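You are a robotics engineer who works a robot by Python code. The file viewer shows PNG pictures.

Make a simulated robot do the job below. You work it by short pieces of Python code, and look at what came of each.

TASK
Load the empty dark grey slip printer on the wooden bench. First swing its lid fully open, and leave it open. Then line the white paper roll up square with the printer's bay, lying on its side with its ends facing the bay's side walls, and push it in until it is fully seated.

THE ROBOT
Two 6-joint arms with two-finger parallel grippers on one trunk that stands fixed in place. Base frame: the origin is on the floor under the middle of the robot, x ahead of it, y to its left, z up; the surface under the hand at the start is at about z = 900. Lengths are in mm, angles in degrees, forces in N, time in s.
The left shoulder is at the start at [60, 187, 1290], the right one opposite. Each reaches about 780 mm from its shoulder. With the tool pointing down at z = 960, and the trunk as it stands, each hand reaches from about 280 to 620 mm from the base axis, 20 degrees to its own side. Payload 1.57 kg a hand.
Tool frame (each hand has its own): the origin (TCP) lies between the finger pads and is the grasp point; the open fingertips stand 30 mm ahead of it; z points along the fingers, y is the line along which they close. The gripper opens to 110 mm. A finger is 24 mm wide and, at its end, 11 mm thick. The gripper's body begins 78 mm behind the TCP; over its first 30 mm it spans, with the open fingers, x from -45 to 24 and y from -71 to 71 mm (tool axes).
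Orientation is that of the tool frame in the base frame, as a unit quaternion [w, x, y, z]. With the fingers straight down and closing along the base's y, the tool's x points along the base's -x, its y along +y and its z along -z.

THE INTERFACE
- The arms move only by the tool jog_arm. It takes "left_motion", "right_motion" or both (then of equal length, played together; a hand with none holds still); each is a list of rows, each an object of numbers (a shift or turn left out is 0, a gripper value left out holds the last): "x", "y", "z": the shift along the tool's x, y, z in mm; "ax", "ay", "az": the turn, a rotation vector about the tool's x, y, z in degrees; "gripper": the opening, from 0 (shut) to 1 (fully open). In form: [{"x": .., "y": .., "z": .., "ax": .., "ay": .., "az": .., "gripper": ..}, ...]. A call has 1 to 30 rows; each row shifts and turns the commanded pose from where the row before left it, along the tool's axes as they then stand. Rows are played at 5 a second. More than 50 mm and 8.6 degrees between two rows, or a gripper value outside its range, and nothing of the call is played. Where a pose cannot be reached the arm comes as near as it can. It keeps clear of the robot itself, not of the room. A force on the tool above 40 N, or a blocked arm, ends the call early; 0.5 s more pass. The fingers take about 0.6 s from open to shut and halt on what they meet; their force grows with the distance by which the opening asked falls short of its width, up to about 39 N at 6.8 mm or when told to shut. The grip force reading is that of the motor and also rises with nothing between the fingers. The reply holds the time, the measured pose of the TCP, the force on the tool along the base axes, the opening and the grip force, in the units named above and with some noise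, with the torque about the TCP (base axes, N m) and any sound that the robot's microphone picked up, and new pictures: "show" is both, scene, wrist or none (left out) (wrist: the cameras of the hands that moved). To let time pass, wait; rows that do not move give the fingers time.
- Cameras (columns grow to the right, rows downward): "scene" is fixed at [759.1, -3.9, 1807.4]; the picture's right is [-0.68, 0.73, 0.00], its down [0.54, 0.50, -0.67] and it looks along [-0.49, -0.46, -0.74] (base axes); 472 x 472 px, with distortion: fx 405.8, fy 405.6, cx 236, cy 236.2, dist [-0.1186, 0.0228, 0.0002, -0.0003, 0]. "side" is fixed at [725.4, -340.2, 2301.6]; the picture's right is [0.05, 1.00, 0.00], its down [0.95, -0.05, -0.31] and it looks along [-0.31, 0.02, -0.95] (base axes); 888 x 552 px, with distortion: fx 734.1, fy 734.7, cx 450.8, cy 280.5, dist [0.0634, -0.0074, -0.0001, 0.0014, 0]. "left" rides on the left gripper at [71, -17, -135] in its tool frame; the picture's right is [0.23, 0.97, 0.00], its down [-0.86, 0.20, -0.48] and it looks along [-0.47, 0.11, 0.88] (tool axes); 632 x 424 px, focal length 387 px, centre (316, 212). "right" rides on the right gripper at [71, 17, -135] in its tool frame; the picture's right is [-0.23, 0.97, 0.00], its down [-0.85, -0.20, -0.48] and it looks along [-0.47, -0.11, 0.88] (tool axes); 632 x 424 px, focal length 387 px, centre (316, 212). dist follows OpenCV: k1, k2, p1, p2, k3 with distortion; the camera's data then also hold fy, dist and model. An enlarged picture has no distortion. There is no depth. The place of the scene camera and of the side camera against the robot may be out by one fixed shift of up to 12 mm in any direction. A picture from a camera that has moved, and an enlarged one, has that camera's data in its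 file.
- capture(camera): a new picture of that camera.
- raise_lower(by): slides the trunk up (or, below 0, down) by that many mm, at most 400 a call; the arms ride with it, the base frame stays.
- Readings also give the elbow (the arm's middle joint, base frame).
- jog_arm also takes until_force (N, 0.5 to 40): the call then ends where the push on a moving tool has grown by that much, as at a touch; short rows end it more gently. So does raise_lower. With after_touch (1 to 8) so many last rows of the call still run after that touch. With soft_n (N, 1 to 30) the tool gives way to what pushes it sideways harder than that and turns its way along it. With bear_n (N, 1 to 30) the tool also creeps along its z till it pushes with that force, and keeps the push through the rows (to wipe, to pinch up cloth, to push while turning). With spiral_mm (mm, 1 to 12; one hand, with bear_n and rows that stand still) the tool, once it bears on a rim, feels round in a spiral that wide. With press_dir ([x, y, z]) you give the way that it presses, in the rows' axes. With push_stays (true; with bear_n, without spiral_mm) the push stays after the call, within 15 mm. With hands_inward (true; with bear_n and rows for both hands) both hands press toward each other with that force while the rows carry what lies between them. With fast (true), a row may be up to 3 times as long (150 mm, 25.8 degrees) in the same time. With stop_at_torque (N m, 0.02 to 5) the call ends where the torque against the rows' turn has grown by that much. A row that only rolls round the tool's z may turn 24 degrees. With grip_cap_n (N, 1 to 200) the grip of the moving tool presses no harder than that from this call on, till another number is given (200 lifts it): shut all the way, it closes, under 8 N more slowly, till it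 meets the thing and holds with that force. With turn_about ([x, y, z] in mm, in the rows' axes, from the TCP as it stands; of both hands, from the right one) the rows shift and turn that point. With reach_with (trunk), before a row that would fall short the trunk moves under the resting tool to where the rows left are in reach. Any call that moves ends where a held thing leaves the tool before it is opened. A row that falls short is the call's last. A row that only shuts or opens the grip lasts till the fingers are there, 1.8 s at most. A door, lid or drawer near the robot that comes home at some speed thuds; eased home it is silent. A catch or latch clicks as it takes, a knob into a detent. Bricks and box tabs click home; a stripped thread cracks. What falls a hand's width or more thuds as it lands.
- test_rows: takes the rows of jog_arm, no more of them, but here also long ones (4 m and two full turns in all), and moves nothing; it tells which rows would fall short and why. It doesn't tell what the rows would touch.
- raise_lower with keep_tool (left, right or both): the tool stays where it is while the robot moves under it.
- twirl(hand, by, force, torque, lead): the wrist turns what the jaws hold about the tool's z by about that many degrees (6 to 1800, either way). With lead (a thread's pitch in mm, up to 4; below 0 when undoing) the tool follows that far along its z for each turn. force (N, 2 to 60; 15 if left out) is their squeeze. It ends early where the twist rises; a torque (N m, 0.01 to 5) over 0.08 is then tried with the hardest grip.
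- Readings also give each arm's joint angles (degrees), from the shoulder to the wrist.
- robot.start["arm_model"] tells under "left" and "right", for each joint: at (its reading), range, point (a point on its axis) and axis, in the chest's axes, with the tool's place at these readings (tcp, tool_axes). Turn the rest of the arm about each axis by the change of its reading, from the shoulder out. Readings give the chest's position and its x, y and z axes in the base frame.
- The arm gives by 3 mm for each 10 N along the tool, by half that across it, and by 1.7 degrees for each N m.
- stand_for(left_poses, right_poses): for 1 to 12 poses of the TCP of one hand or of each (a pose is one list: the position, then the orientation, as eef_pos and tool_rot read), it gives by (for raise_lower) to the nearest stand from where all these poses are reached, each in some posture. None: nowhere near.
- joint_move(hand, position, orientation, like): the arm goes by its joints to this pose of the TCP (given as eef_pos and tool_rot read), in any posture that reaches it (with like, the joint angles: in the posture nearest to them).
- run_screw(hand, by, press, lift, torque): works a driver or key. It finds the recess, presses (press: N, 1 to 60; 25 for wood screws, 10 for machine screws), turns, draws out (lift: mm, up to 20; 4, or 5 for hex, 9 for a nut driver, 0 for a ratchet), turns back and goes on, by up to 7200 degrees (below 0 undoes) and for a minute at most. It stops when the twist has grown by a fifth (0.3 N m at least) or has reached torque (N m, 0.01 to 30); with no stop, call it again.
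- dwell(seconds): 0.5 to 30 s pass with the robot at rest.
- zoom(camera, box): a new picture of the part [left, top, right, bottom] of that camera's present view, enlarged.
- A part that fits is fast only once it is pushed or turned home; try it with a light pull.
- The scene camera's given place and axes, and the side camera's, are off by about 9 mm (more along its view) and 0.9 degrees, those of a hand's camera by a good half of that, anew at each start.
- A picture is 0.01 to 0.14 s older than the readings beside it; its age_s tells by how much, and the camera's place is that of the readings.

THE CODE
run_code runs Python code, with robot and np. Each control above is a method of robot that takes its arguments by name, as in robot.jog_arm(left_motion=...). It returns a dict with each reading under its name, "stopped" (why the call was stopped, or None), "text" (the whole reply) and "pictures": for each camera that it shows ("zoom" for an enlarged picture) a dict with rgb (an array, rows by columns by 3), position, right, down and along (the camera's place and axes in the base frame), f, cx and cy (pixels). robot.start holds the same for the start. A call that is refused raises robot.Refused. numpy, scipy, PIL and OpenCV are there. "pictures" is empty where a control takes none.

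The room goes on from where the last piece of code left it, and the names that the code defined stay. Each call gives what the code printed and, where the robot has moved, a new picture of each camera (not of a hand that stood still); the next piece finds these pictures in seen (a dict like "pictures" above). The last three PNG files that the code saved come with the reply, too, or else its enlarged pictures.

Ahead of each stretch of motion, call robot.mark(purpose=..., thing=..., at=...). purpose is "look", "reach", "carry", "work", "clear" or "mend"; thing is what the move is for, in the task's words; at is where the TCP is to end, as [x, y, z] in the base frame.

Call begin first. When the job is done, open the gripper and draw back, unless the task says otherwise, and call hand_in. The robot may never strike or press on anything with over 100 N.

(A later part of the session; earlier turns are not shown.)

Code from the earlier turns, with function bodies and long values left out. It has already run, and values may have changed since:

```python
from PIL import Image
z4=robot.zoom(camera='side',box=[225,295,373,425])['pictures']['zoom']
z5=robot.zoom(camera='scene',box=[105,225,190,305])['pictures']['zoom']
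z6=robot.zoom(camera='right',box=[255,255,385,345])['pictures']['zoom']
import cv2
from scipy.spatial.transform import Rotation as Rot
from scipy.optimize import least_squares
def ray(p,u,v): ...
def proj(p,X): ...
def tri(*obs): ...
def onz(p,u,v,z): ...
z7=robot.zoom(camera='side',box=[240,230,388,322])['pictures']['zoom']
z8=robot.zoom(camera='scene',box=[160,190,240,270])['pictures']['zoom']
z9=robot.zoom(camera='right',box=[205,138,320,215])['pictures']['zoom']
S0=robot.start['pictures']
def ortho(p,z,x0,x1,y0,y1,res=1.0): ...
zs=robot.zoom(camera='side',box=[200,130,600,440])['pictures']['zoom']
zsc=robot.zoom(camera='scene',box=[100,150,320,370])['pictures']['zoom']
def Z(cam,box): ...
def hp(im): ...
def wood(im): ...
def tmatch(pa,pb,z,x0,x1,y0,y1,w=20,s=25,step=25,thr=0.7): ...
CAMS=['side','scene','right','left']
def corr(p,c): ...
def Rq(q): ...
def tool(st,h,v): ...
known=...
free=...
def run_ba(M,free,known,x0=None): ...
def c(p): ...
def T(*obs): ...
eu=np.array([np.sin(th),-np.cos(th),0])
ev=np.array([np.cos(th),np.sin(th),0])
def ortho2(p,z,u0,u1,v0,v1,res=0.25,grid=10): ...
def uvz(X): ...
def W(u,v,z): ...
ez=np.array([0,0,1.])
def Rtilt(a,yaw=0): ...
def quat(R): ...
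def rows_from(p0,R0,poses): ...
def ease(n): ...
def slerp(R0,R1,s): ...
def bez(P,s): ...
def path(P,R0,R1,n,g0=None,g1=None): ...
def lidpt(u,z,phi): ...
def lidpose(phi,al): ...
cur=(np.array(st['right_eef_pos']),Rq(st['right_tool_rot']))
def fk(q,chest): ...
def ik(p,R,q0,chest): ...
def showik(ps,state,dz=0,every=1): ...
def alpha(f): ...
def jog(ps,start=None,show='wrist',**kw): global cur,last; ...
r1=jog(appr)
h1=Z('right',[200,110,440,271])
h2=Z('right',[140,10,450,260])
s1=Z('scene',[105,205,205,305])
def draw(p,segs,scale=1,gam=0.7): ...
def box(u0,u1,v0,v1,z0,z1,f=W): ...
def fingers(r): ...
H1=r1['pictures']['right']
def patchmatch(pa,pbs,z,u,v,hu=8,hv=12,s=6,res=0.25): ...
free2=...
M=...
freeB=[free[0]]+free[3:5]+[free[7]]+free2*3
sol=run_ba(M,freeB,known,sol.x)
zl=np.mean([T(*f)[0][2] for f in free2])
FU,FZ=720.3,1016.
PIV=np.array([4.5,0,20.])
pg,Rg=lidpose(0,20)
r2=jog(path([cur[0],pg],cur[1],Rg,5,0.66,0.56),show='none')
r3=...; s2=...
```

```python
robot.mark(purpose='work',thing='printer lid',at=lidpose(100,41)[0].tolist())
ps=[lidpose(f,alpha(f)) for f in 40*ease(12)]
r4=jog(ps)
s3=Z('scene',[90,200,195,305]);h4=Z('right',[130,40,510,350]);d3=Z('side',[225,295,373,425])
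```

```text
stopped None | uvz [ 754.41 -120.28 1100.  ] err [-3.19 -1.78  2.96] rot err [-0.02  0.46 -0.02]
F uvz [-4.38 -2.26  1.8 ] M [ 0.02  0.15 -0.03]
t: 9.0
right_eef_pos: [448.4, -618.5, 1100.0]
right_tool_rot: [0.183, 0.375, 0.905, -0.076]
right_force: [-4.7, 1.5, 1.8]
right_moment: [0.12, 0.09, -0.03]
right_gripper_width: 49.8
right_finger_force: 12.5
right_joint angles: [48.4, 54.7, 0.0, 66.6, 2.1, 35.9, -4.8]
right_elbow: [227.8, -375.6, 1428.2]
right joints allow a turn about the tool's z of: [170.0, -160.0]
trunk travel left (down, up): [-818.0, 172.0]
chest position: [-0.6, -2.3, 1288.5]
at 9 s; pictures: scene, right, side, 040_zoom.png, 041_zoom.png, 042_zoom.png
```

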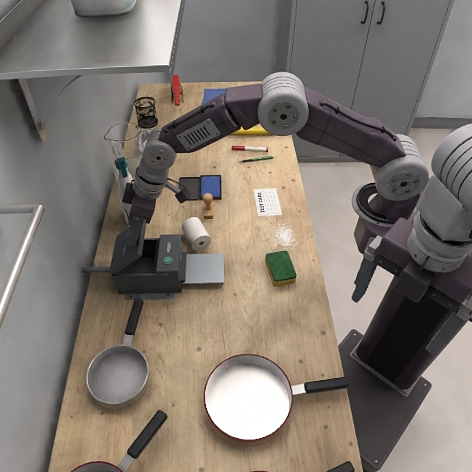

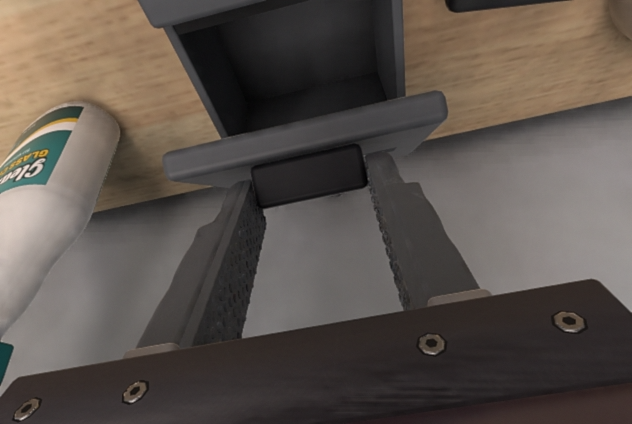

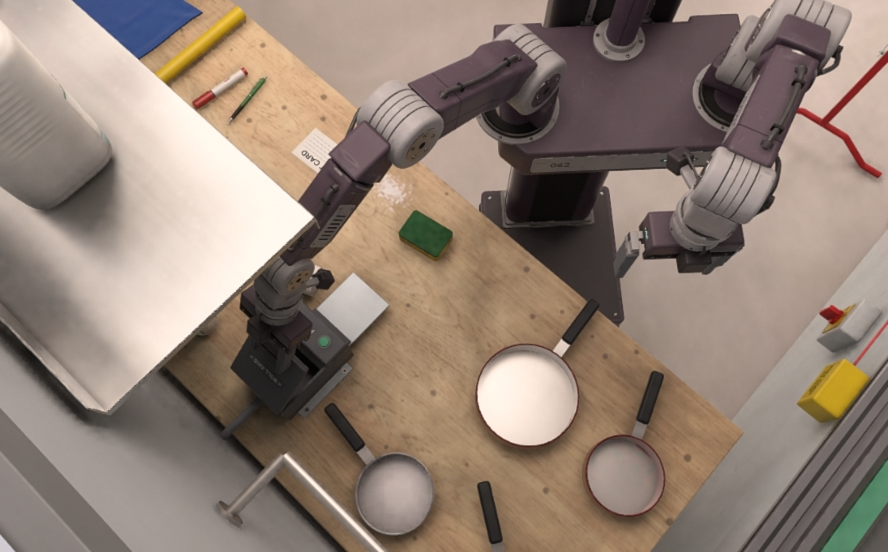

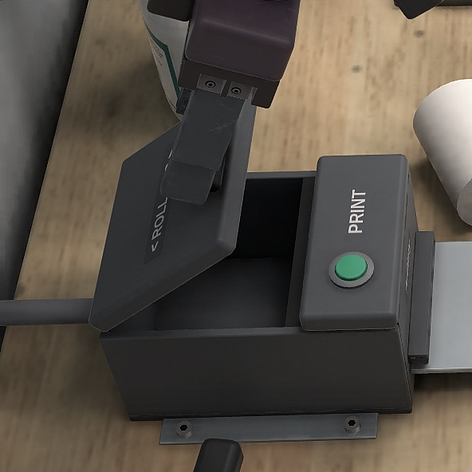

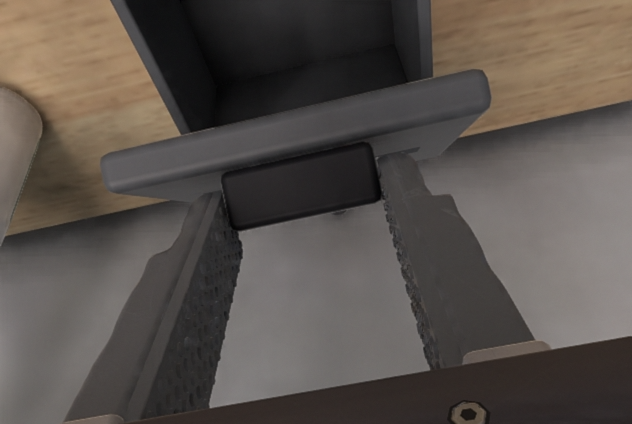

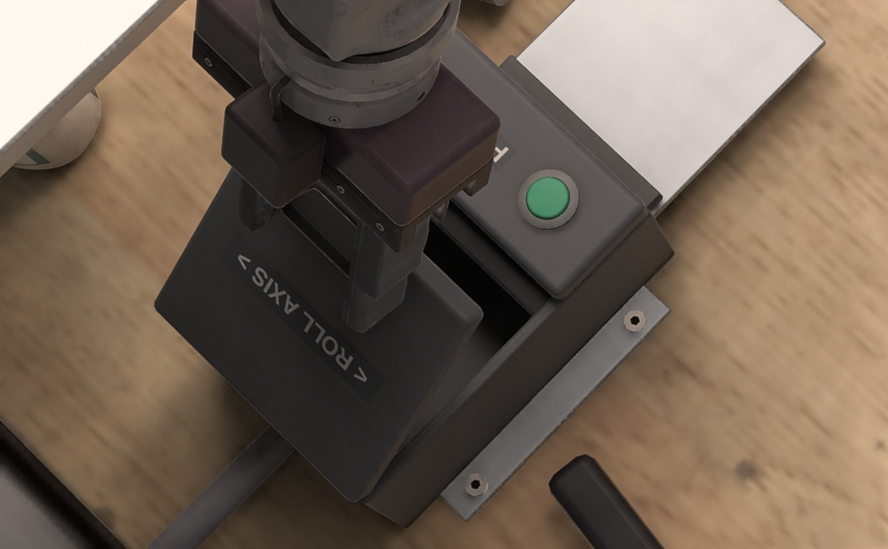

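```python
A0=uvz(T((h1,483,185),(z4,414,365),(z5,158,230))[0]);X,e=T((d3,367,381),(s3,152,253));A1=uvz(X);print(A0,A1,e)
def onv(p,u_,v_,v):
    o,d=ray(c(p),u_,v_);return uvz(o+d*(v-o@ev)/(d@ev))
print('lid lower edge',onv(s3,103,331,-58),onv(s3,233,249,-58), 'before',onv(s2,82,326,-58),onv(s2,286,322,-58))
print('body top edge',onv(s3,101,337,-58),onv(s3,299,333,-58))
def lidbox(phi):
    f=lambda u,v,z:W(lidpt(u,z,phi)[0],v,lidpt(u,z,phi)[1])
    return box(712.5,824.5,-179,-58,989.5,1001,f)+box(716.7,723.7,-143,-94,1001,1021,f)
ims=[]
for HU,HZ in ((824.5,995.),(821.,995.)):
    ph=np.degrees(np.arctan2(A1[2]-HZ,HU-A1[0])-np.arctan2(A0[2]-HZ,HU-A0[0]));print(ph,np.hypot(A1[2]-HZ,HU-A1[0])-np.hypot(A0[2]-HZ,HU-A0[0]))
    a=draw(s3,lidbox(ph),1.5);b=draw(h4,lidbox(ph),1.5)
    ims.append(np.hstack([a[:b.shape[0]],b]))
Image.fromarray(np.vstack(ims)).save('o.png')
print('pivot now',uvz(tool(r4,'right',PIV)),'before',uvz(tool(r3,'right',PIV)))
```

```text
[ 770.38  -79.74 1001.06] [ 788.17  -79.75 1032.58] [0.43 0.43]
lid lower edge [821.6  -58.   989.92] [ 736.1  -58.  1061. ] before [823.09 -58.   988.43] [713.49 -58.   987.61]
body top edge [824.   -58.   984.25] [711.83 -58.   983.51]
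39.58170492323504 -2.1911342499090267
42.03470087861378 -1.0834104470880135
pivot now [ 758.04 -120.29 1079.82] before [ 719.55 -119.09 1016.07]
at 9 s; pictures: o.png
```

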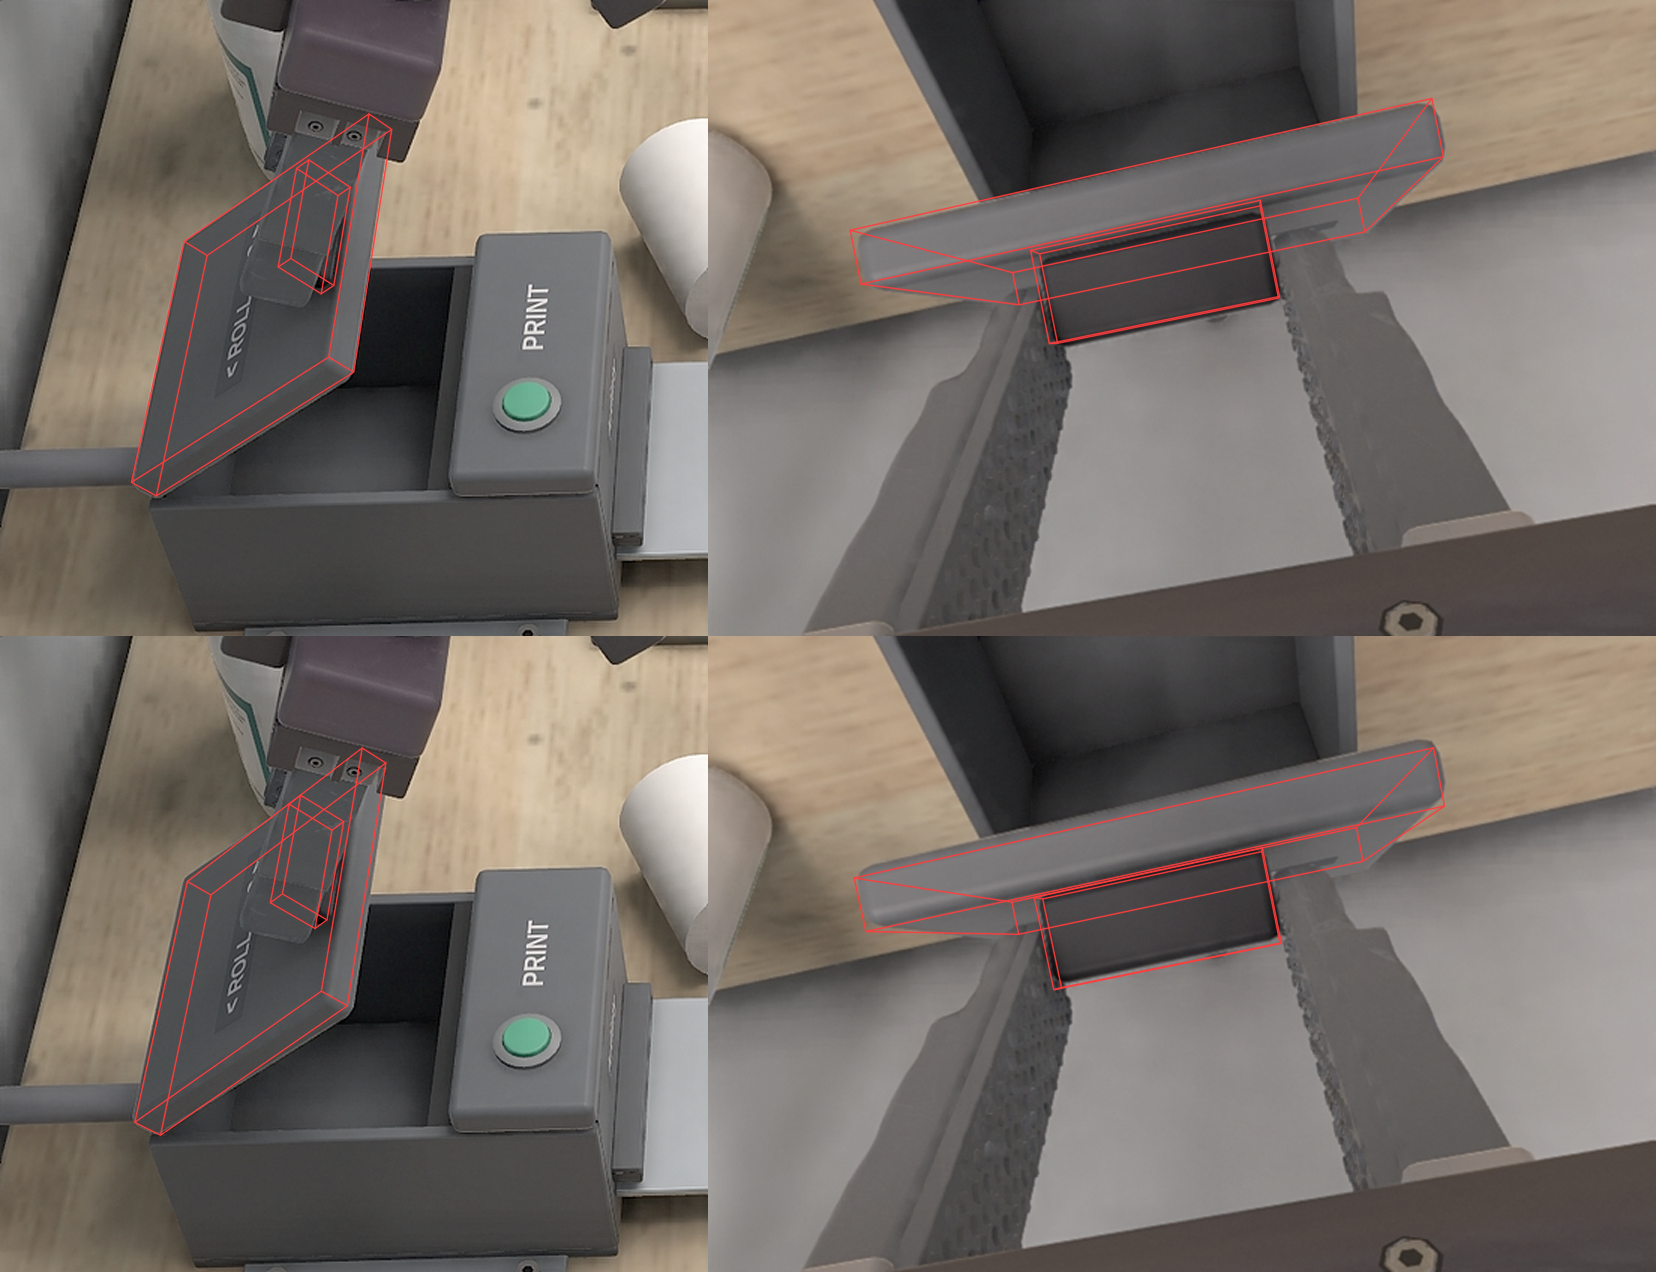

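```python
HU,HZ=823.,992.5;PIV=np.array([4.4,0,23.8]);VC=-119.2
def alpha(f): return np.interp(f,[0,40,60,75,90,100,110,120],[20,23.3,25.5,30,35,39,43,47.5])
for f in (40,60,75,90,100,110,120):
    p,R=lidpose(f,alpha(f));print(f,uvz(p),np.linalg.norm(p-243*R[:,2]-[60.6,-187.7,1290]))
ps=[lidpose(f,alpha(f)) for f in 40+42*ease(11)]
t=robot.test_rows(right_motion=rows_from(*cur,ps+[lidpose(f,alpha(f)) for f in (90,100,110)]))['text'];print(t)
if 'every row' in t:
    r5=jog(ps)
    s4=Z('scene',[80,195,195,305]);h5=Z('right',[130,20,510,330]);d4=Z('side',[215,295,363,425])
```

```text
40 [ 754.06 -119.2  1100.12] 484.40425235478614
60 [ 785.73 -119.2  1116.57] 508.46342836240177
75 [ 811.03 -119.2  1120.59] 516.423637380727
90 [ 836.45 -119.2  1117.22] 522.9837882282867
100 [ 852.42 -119.2  1110.82] 524.8280519422301
110 [ 867.19 -119.2  1101.38] 526.8243771850711
120 [ 880.13 -119.2  1089.01] 527.4982857737592
every row is in reach
stopped None | uvz [ 822.29 -119.85 1123.8 ] err [-0.67 -0.65  3.87] rot err [-0.03 -0.11  0.04]
F uvz [-1.77  0.07  4.  ] M [0.03 0.03 0.08]
t: 11.7
right_eef_pos: [496.7, -666.2, 1123.8]
right_tool_rot: [0.258, 0.367, 0.887, -0.107]
right_force: [-1.2, 1.3, 4.0]
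right_moment: [0.04, 0.0, 0.08]
right_gripper_width: 49.8
right_finger_force: 11.9
right_joint angles: [48.2, 62.9, 0.0, 48.4, 2.9, 36.4, -5.1]
right_elbow: [238.7, -389.8, 1389.3]
right joints allow a turn about the tool's z of: [170.0, -160.0]
trunk travel left (down, up): [-818.0, 172.0]
chest position: [0.9, -0.9, 1289.6]
at 12 s; pictures: scene, right, side, 046_zoom.png, 047_zoom.png, 048_zoom.png
```

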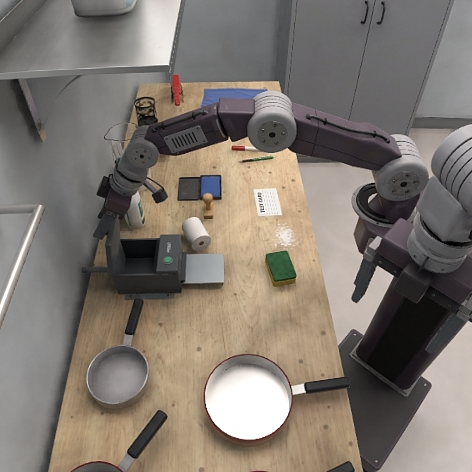

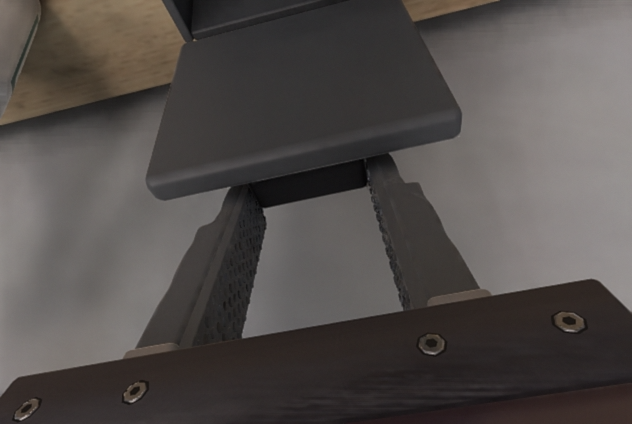

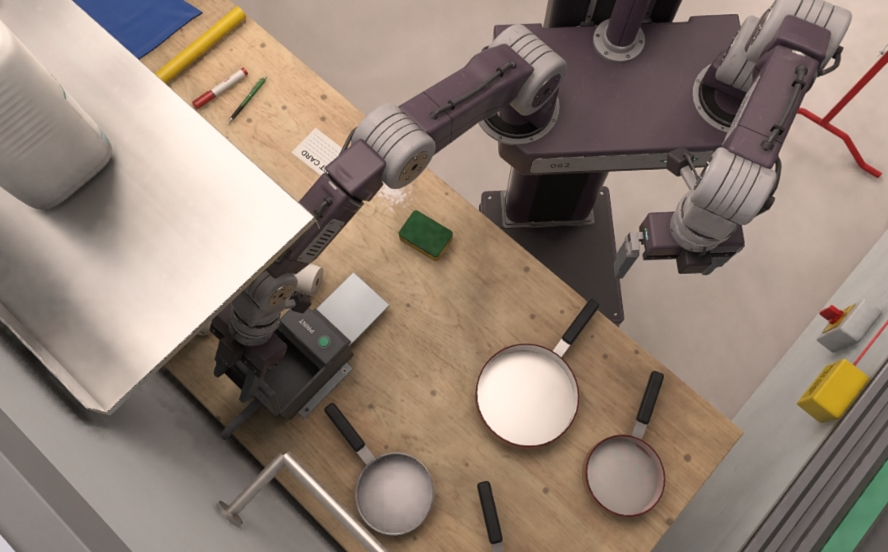

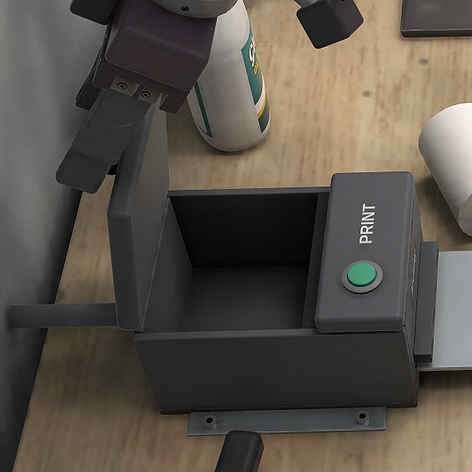

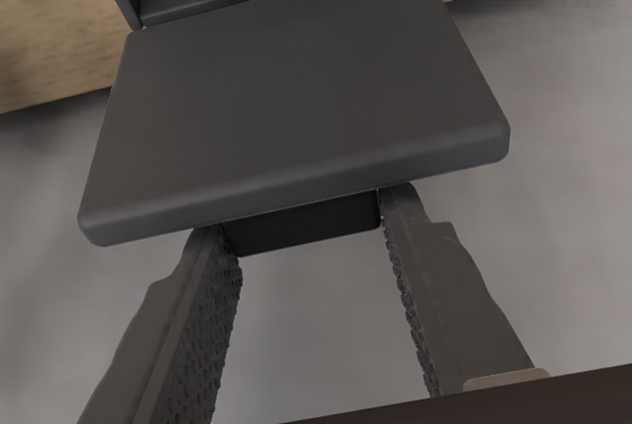

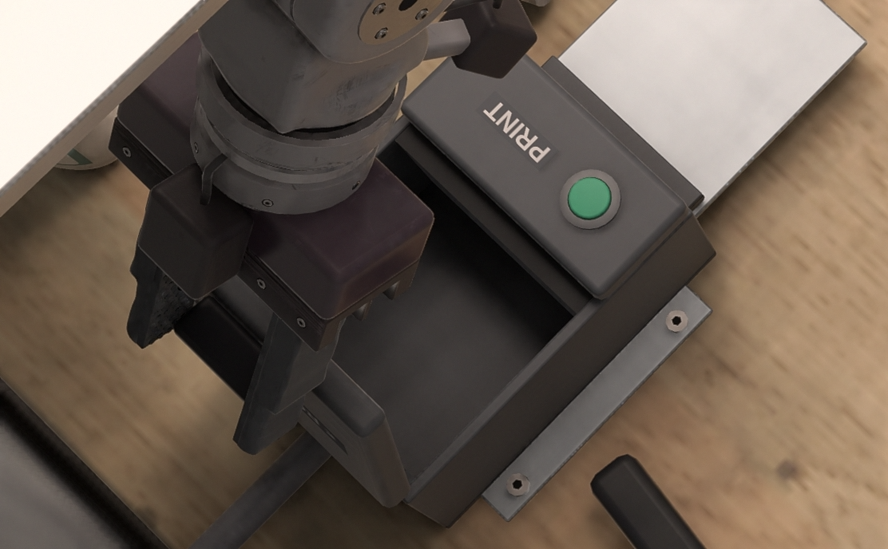

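```python
def finger2d(r):
    return np.array([uvz(tool(r,'right',[x,0,z]))[[0,2]] for x,z in ((12,-40),(12,30),(-12,30),(-12,-40))])
ims=[]
for HU,HZ,ph in ((823.,992.5,80.5),(824.5,994.,80)):
    a=draw(s4,lidbox(ph)+fingers(r5)[:6],1.5);b=draw(h5,lidbox(ph),1.5)
    ims.append(np.hstack([a[:b.shape[0]],b]))
    pm,Rm=np.array(r5['right_eef_pos']),Rq(r5['right_tool_rot'])
    for nm,(u,z) in dict(F=(FU,FZ),fin_top_front=(716.7,1021),fin_top_rear=(723.7,1021),corner=(712.5,1001)).items():
        uu,zz=lidpt(u,z,ph);print(nm,Rm.T@(W(uu,VC,zz)-pm))
Image.fromarray(np.vstack(ims)).save('o.png')
```

```text
F [ 8.17  0.66 25.77]
fin_top_front [ 2.16  0.66 24.4 ]
fin_top_rear [ 4.89  0.66 30.85]
corner [18.94  0.67 12.74]
F [ 7.66  0.66 22.82]
fin_top_front [ 1.66  0.66 21.4 ]
fin_top_rear [ 4.34  0.66 27.87]
corner [18.54  0.67  9.88]
at 12 s; pictures: o.png
```

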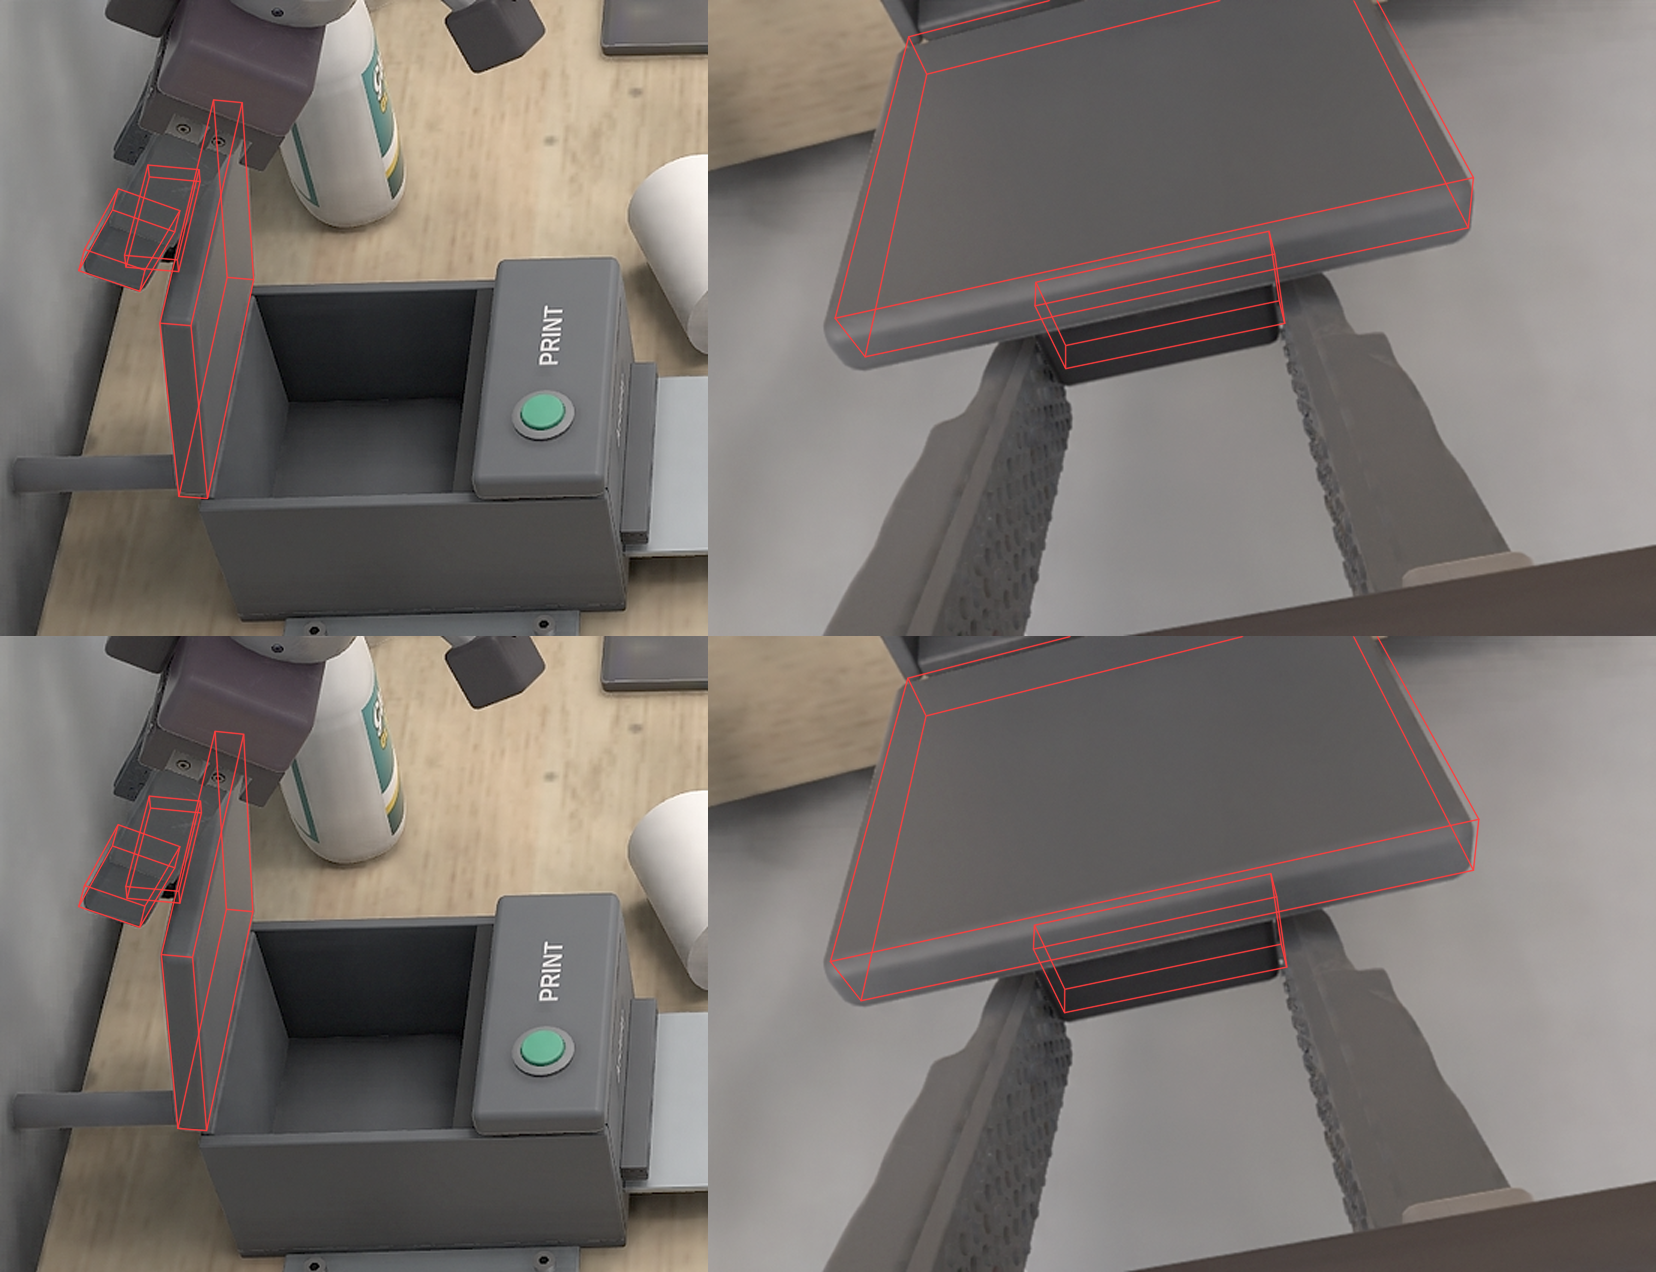

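```python
HU,HZ=824.8,995.;FU,FZ=719.5,1017.;ph0=80.3
pm,Rm=np.array(r5['right_eef_pos']),Rq(r5['right_tool_rot'])
uu,zz=lidpt(FU,FZ,ph0);PIV=Rm.T@(W(uu,VC,zz)-pm);PIV[1]=0;print(PIV)
print('cable end',onv(s4,10,317,-118.5))
def alpha(f): return np.interp(f,[80.3,90,100,110,120],[32.3,34.2,38,42.5,47])
def lidpose2(f):
    p,R=lidpose(f,alpha(f));uu,zz=lidpt(712.5,1001,f);x=(R.T@(W(uu,VC,zz)-p))[0]
    return p-R[:,0]*max(0,10.8-x),R
ps=[lidpose2(f) for f in np.linspace(ph0,112,19)[1:]]
for p,R in ps[::3]: print(uvz(p),np.linalg.norm(p-243*R[:,2]-[60.6,-187.7,1290]))
t=robot.test_rows(right_motion=rows_from(*cur,ps))['text'];print(t)
if 'every row' in t:
    r6=jog(ps,until_force=5)
    s5=Z('scene',[75,195,195,305]);h6=Z('right',[130,0,510,310]);d5=Z('side',[205,295,353,435])
```

```text
[ 5.98  0.   21.43]
cable end [ 929.88 -118.5   929.11]
[ 825.52 -119.2  1123.61] 521.0972829559435
[ 834.99 -119.2  1122.36] 526.6157170584685
[ 844.14 -119.2  1120.14] 530.0886498547509
[ 852.89 -119.2  1116.96] 531.5816809345798
[ 861.78 -119.2  1113.28] 532.7603894942624
[ 871.42 -119.2  1109.84] 534.6362770768204
every row is in reach
stopped stopped in row 14 (right hand): the force on the tool changed by as much as was asked; the commanded pose now lies on the row's line, as far along as the tool got | uvz [ 857.44 -119.93 1116.8 ] err [-20.11  -0.73   9.62] rot err [0.03 4.85 0.03]
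F uvz [-2.4 -0.   1. ] M [0.02 0.12 0.03]
t: 15.0
right_eef_pos: [521.5, -691.1, 1116.8]
right_tool_rot: [0.305, 0.361, 0.872, -0.126]
right_force: [-1.7, 1.7, 1.0]
right_moment: [0.1, 0.07, 0.03]
right_gripper_width: 49.8
right_finger_force: 11.7
right_joint angles: [48.2, 70.5, 0.0, 37.4, 3.6, 33.6, -5.5]
right_elbow: [247.5, -396.3, 1353.2]
right joints allow a turn about the tool's z of: [180.0, -160.0]
trunk travel left (down, up): [-818.0, 172.0]
chest position: [1.1, -1.1, 1289.6]
stopped in row 14 (right hand): the force on the tool changed by as much as was asked; the commanded pose now lies on the row's line, as far along as the tool got
at 15 s; pictures: scene, right, side, 052_zoom.png, 053_zoom.png, 054_zoom.png
```

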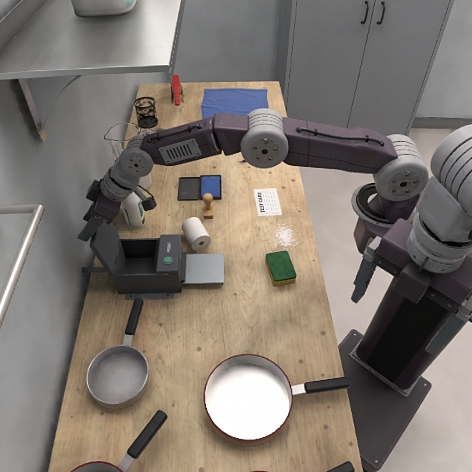

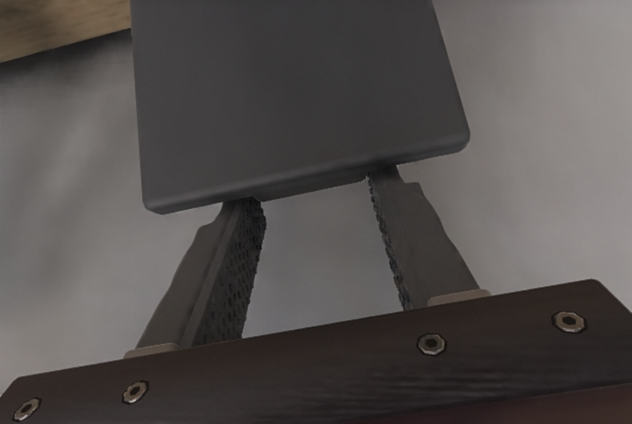

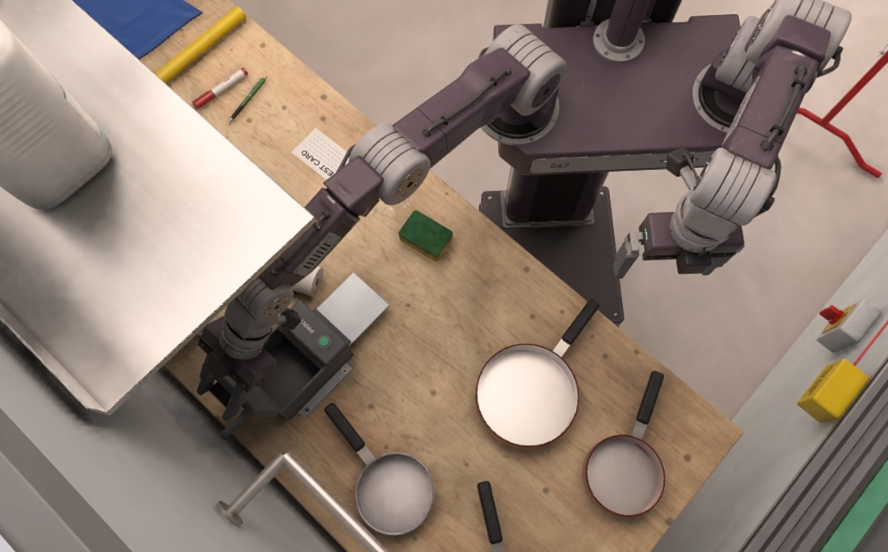

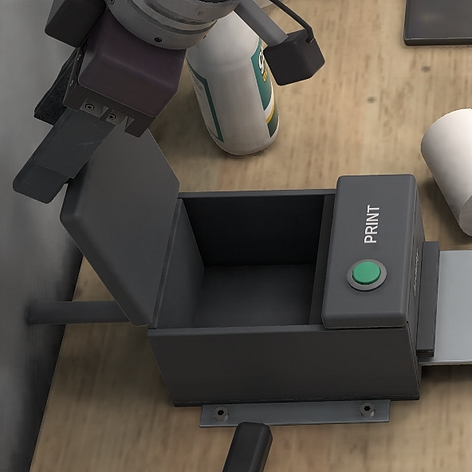

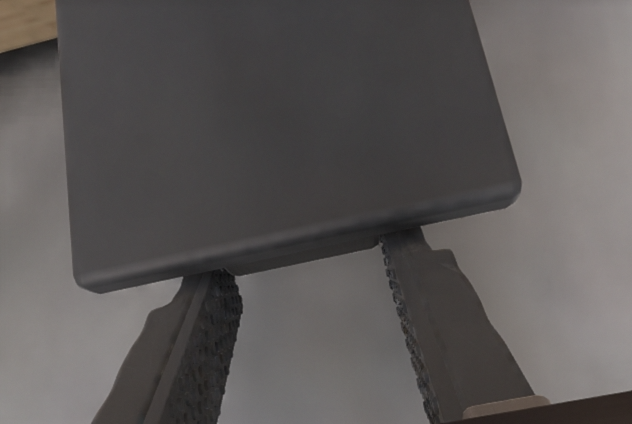

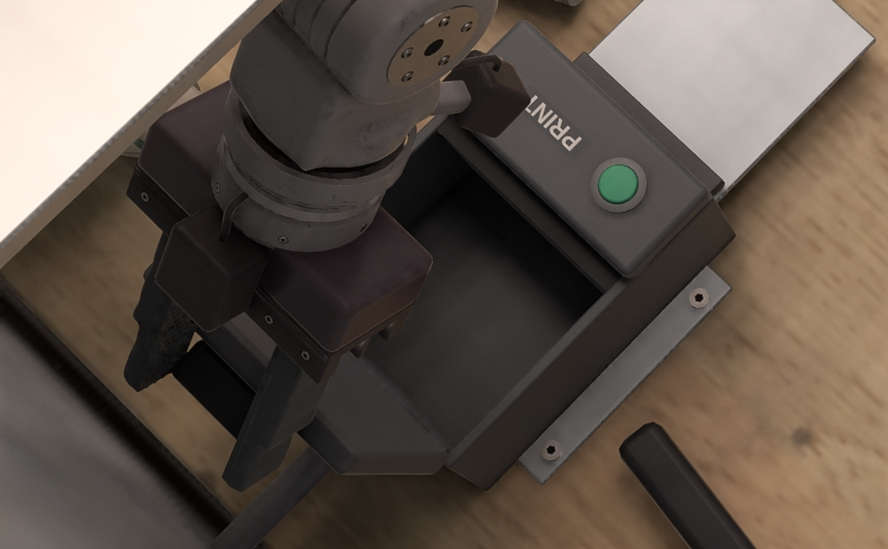

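```python
pm,Rm=np.array(r6['right_eef_pos']),Rq(r6['right_tool_rot'])
s6=Z('scene',[70,205,149,284])
ims=[]
for ph in (100,102):
    a=draw(s6,lidbox(ph)+fingers(r6)[:6],1.5);b=draw(h6,lidbox(ph),1.5)
    ims.append(np.hstack([a[30:30+b.shape[0]],b]))
    for nm,(u,z) in dict(F=(FU,FZ),fin_top_front=(716.7,1021),fin_top_rear=(723.7,1021),corner=(712.5,1001)).items():
        uu,zz=lidpt(u,z,ph);print(nm,Rm.T@(W(uu,VC,zz)-pm))
Image.fromarray(np.vstack(ims)).save('o.png')
Image.fromarray(draw(s6,[],2,0.55)).save('s.png')
```

```text
F [ 7.94  0.71 21.7 ]
fin_top_front [ 3.19  0.71 22.85]
fin_top_rear [ 8.44  0.71 27.48]
corner [13.29  0.72  5.08]
F [ 6.14  0.71 25.  ]
fin_top_front [ 1.43  0.71 26.31]
fin_top_rear [ 6.84  0.7  30.75]
corner [10.9   0.72  8.19]
at 15 s; pictures: o.png, s.png
```

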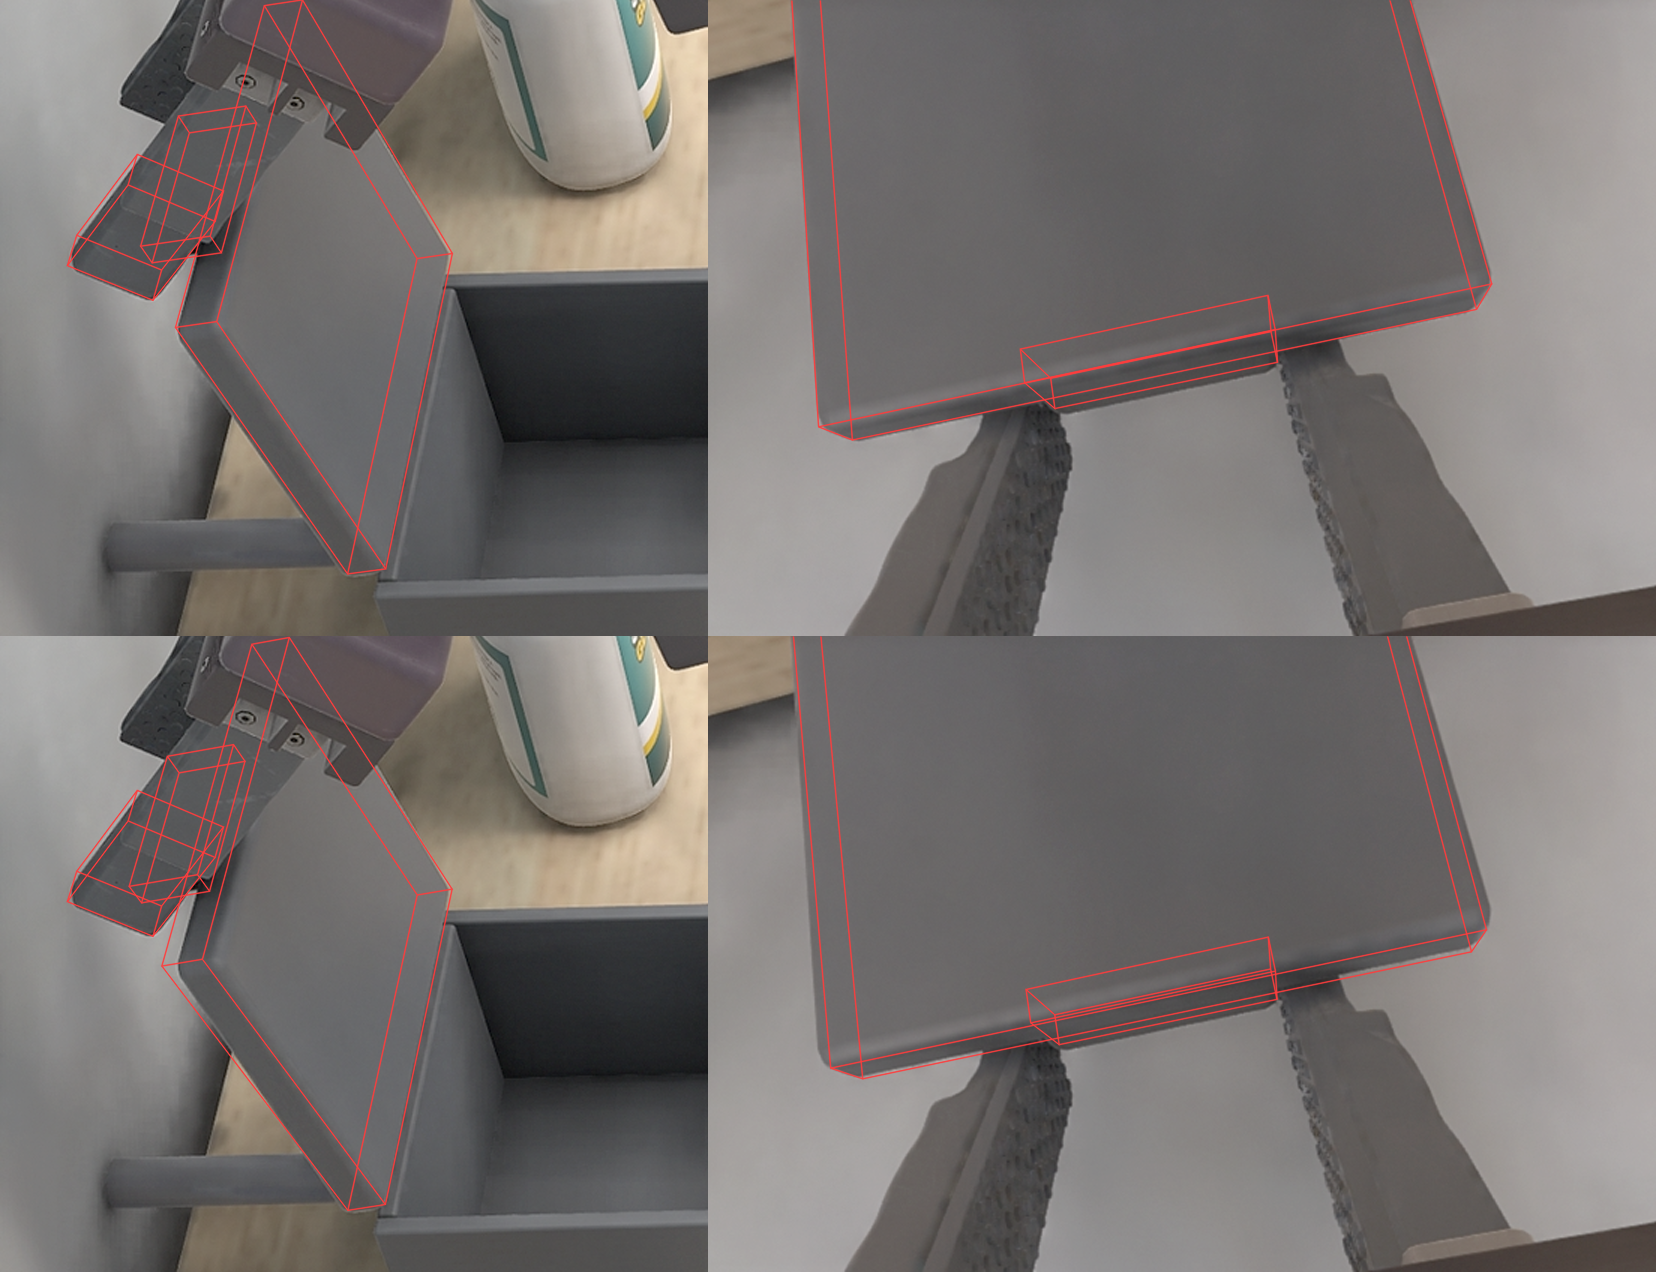

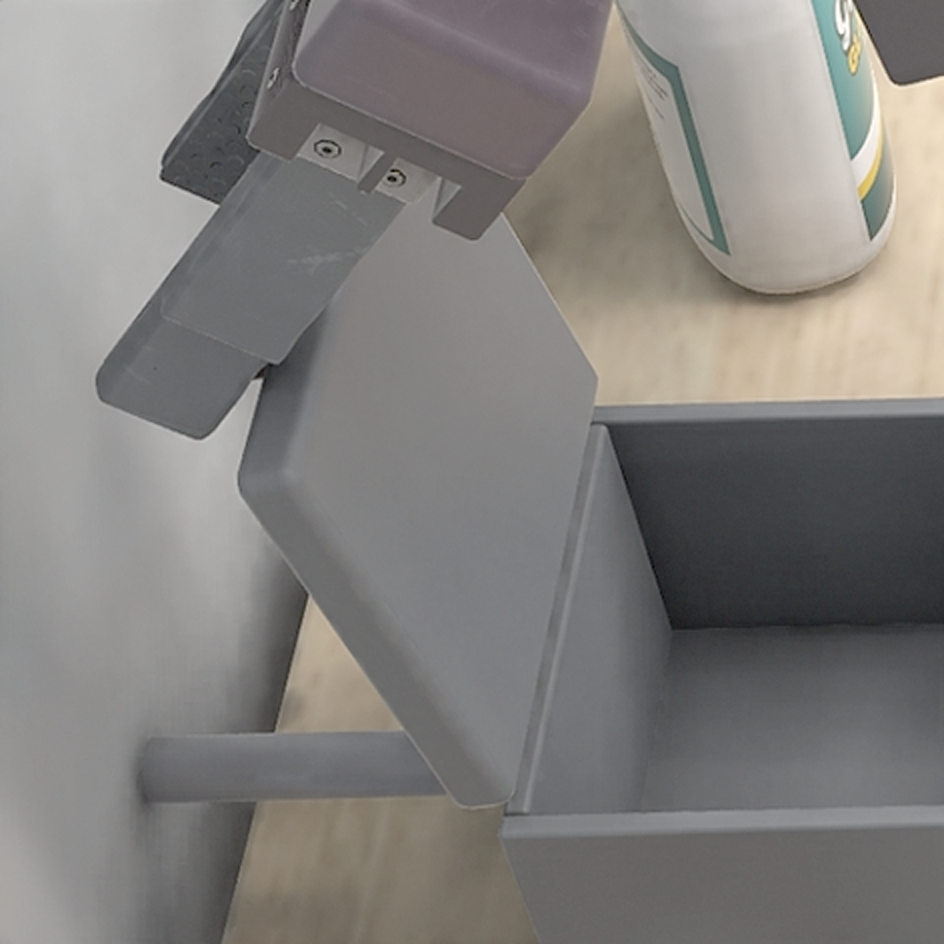

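```python
tang=W(0.93,0,-0.37)
R1=Rot.from_rotvec(-np.radians(0.4)*ev).as_matrix()@cur[1]
p1=cur[0]+4.5*tang
r7=jog(path([cur[0],p1],cur[1],R1,3)+[(p1,R1)]*2)
s7=Z('scene',[70,205,149,284])
def shift(a,b,x0,y0,x1,y1,m=12):
    g=lambda p:cv2.GaussianBlur(cv2.cvtColor(p['rgb'],cv2.COLOR_RGB2GRAY).astype(np.float32),(0,0),1)
    r=cv2.matchTemplate(g(b)[y0-m:y1+m,x0-m:x1+m],g(a)[y0:y1,x0:x1],cv2.TM_CCOEFF_NORMED);_,mx,_,(j,i)=cv2.minMaxLoc(r)
    return j-m+0.5*(r[i,j-1]-r[i,j+1])/(r[i,j-1]-2*mx+r[i,j+1]),i-m+0.5*(r[i-1,j]-r[i+1,j])/(r[i-1,j]-2*mx+r[i+1,j]),mx
print('lid corner shift px (5 px per degree)',shift(s6,s7,112,226,160,275))
print('finger shift',shift(s6,s7,42,170,108,222))
```

```text
stopped None | uvz [ 857.15 -119.93 1116.7 ] err [-4.47 -0.    1.57] rot err [ 0.04 -0.37  0.03]
F uvz [-7.64  0.57  1.2 ] M [-0.08  0.23 -0.1 ]
t: 16.1
right_eef_pos: [521.3, -690.9, 1116.7]
right_tool_rot: [0.311, 0.36, 0.87, -0.128]
right_force: [-5.0, 5.8, 1.2]
right_mean force: [-6.05, 6.66, 2.34]
right_moment: [0.11, 0.22, -0.1]
right_gripper_width: 49.8
right_finger_force: 11.7
right_joint angles: [48.2, 70.4, 0.0, 38.4, 3.9, 32.0, -5.8]
right_elbow: [246.8, -398.4, 1353.0]
right joints allow a turn about the tool's z of: [180.0, -160.0]
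trunk travel left (down, up): [-818.0, 172.0]
chest position: [0.1, -0.4, 1289.4]
lid corner shift px (5 px per degree) (np.float32(-0.03489077), np.float32(0.026458854), 0.9997982382774353)
finger shift (np.float32(-0.21196385), np.float32(-0.14885668), 0.9985519647598267)
at 16 s; pictures: scene, side, 058_zoom.png
```

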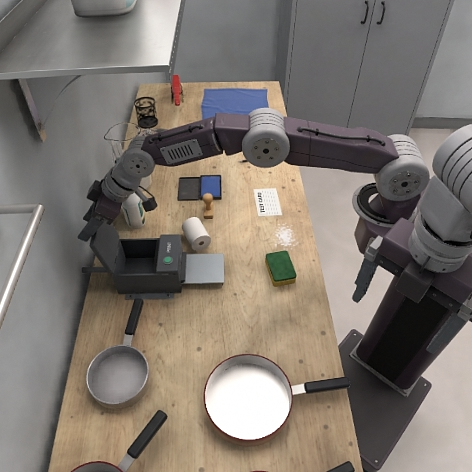

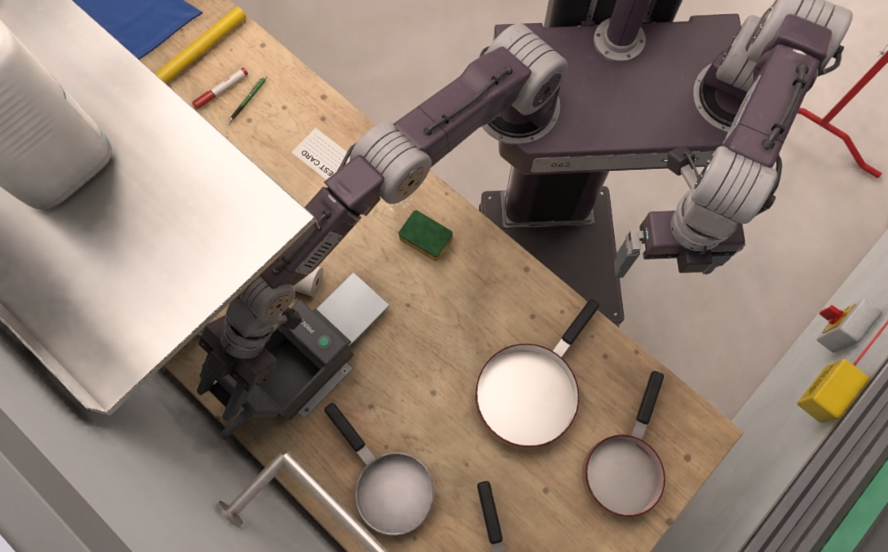

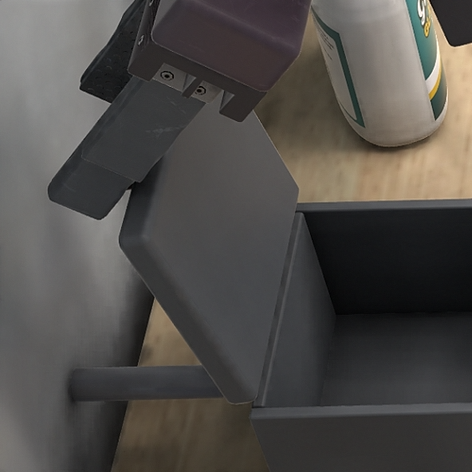

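```python
H4=r4['pictures']['right']
s8=Z('scene',[105,222,184,301])
def og(p,*a,**k):
    q=dict(c(p));q['rgb']=(255*(p['rgb']/255.)**0.75).astype(np.uint8);return ortho2(q,*a,**k)
Image.fromarray(np.hstack([og(p,989,690,840,-190,-45) for p in (d4,s8,H4)])).save('o.png')
# roll fit from silhouettes
def cylpts(P,n=180):
    u,v,z,yaw,r,L=P;a=np.cos(np.radians(yaw))*ev-np.sin(np.radians(yaw))*eu;b=np.cross(a,ez)
    t=np.linspace(0,2*np.pi,n+1)[:,None];ring=r*(np.cos(t)*b+np.sin(t)*ez)
    return [W(u,v,z)+s*L/2*a+ring for s in (1,-1)]
edge={id(z7):(z7,[(300,161),(380,187),(470,217),(498,258),(487,322),(460,378),(400,383),(310,354),(225,325),(195,283),(206,226),(230,176)]),
id(z8):(z8,[(130,205),(160,172),(200,160),(245,189),(285,260),(301,292),(285,329),(250,352),(215,357),(175,314),(140,245)]),
id(z9):(z9,[(180,63),(330,82),(490,103),(509,130),(497,235),(483,345),(455,365),(300,345),(145,326),(113,260),(119,180),(134,102)])}
def resr(P):
    r=[]
    for p,pts in edge.values():
        uv=proj(c(p),np.vstack(cylpts(P)))
        from scipy.spatial import ConvexHull
        E=ConvexHull(uv).equations;sc=np.linalg.norm(W(*P[:3])-p['position'])/p['f']
        r+=list((np.array(pts)@E[:,:2].T+E[:,2]).max(1)*sc)
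    return r
s=least_squares(resr,[620,-240,930,22,30,80]);ROLL=s.x;print(ROLL,np.abs(s.fun).max(),W(*ROLL[:3]))
Image.fromarray(np.hstack([draw(z7,cylpts(ROLL))[50:474,100:600],draw(z8,cylpts(ROLL))[:424],draw(z9,cylpts(ROLL))])).save('r.png')
Image.fromarray(np.hstack([draw(s8,[],2,0.5)[100:948],draw(H4,[],2,0.45)[:,250:950]])).save('s.png')
print('stamp',uvz(T((z8,281,48),(S0['right'],177,108))[0]))
```

```text
[ 620.24 -241.46  931.13   24.04   29.68   80.59] 1.1336220721985468 [ 267.84 -609.32  931.13]
Traceback (most recent call last):
  File "code22", line 25, in <module>
    Image.fromarray(np.hstack([draw(s8,[],2,0.5)[100:948],draw(H4,[],2,0.45)[:,250:950]])).save('s.png')
                    ~~~~~~~~~^^^^^^^^^^^^^^^^^^^^^^^^^^^^^^^^^^^^^^^^^^^^^^^^^^^^^^^^^^^^
ValueError: all the input array dimensions except for the concatenation axis must match exactly, but along dimension 0, the array at index 0 has size 844 and the array at index 1 has size 848
at 16 s; pictures: o.png, r.png
```

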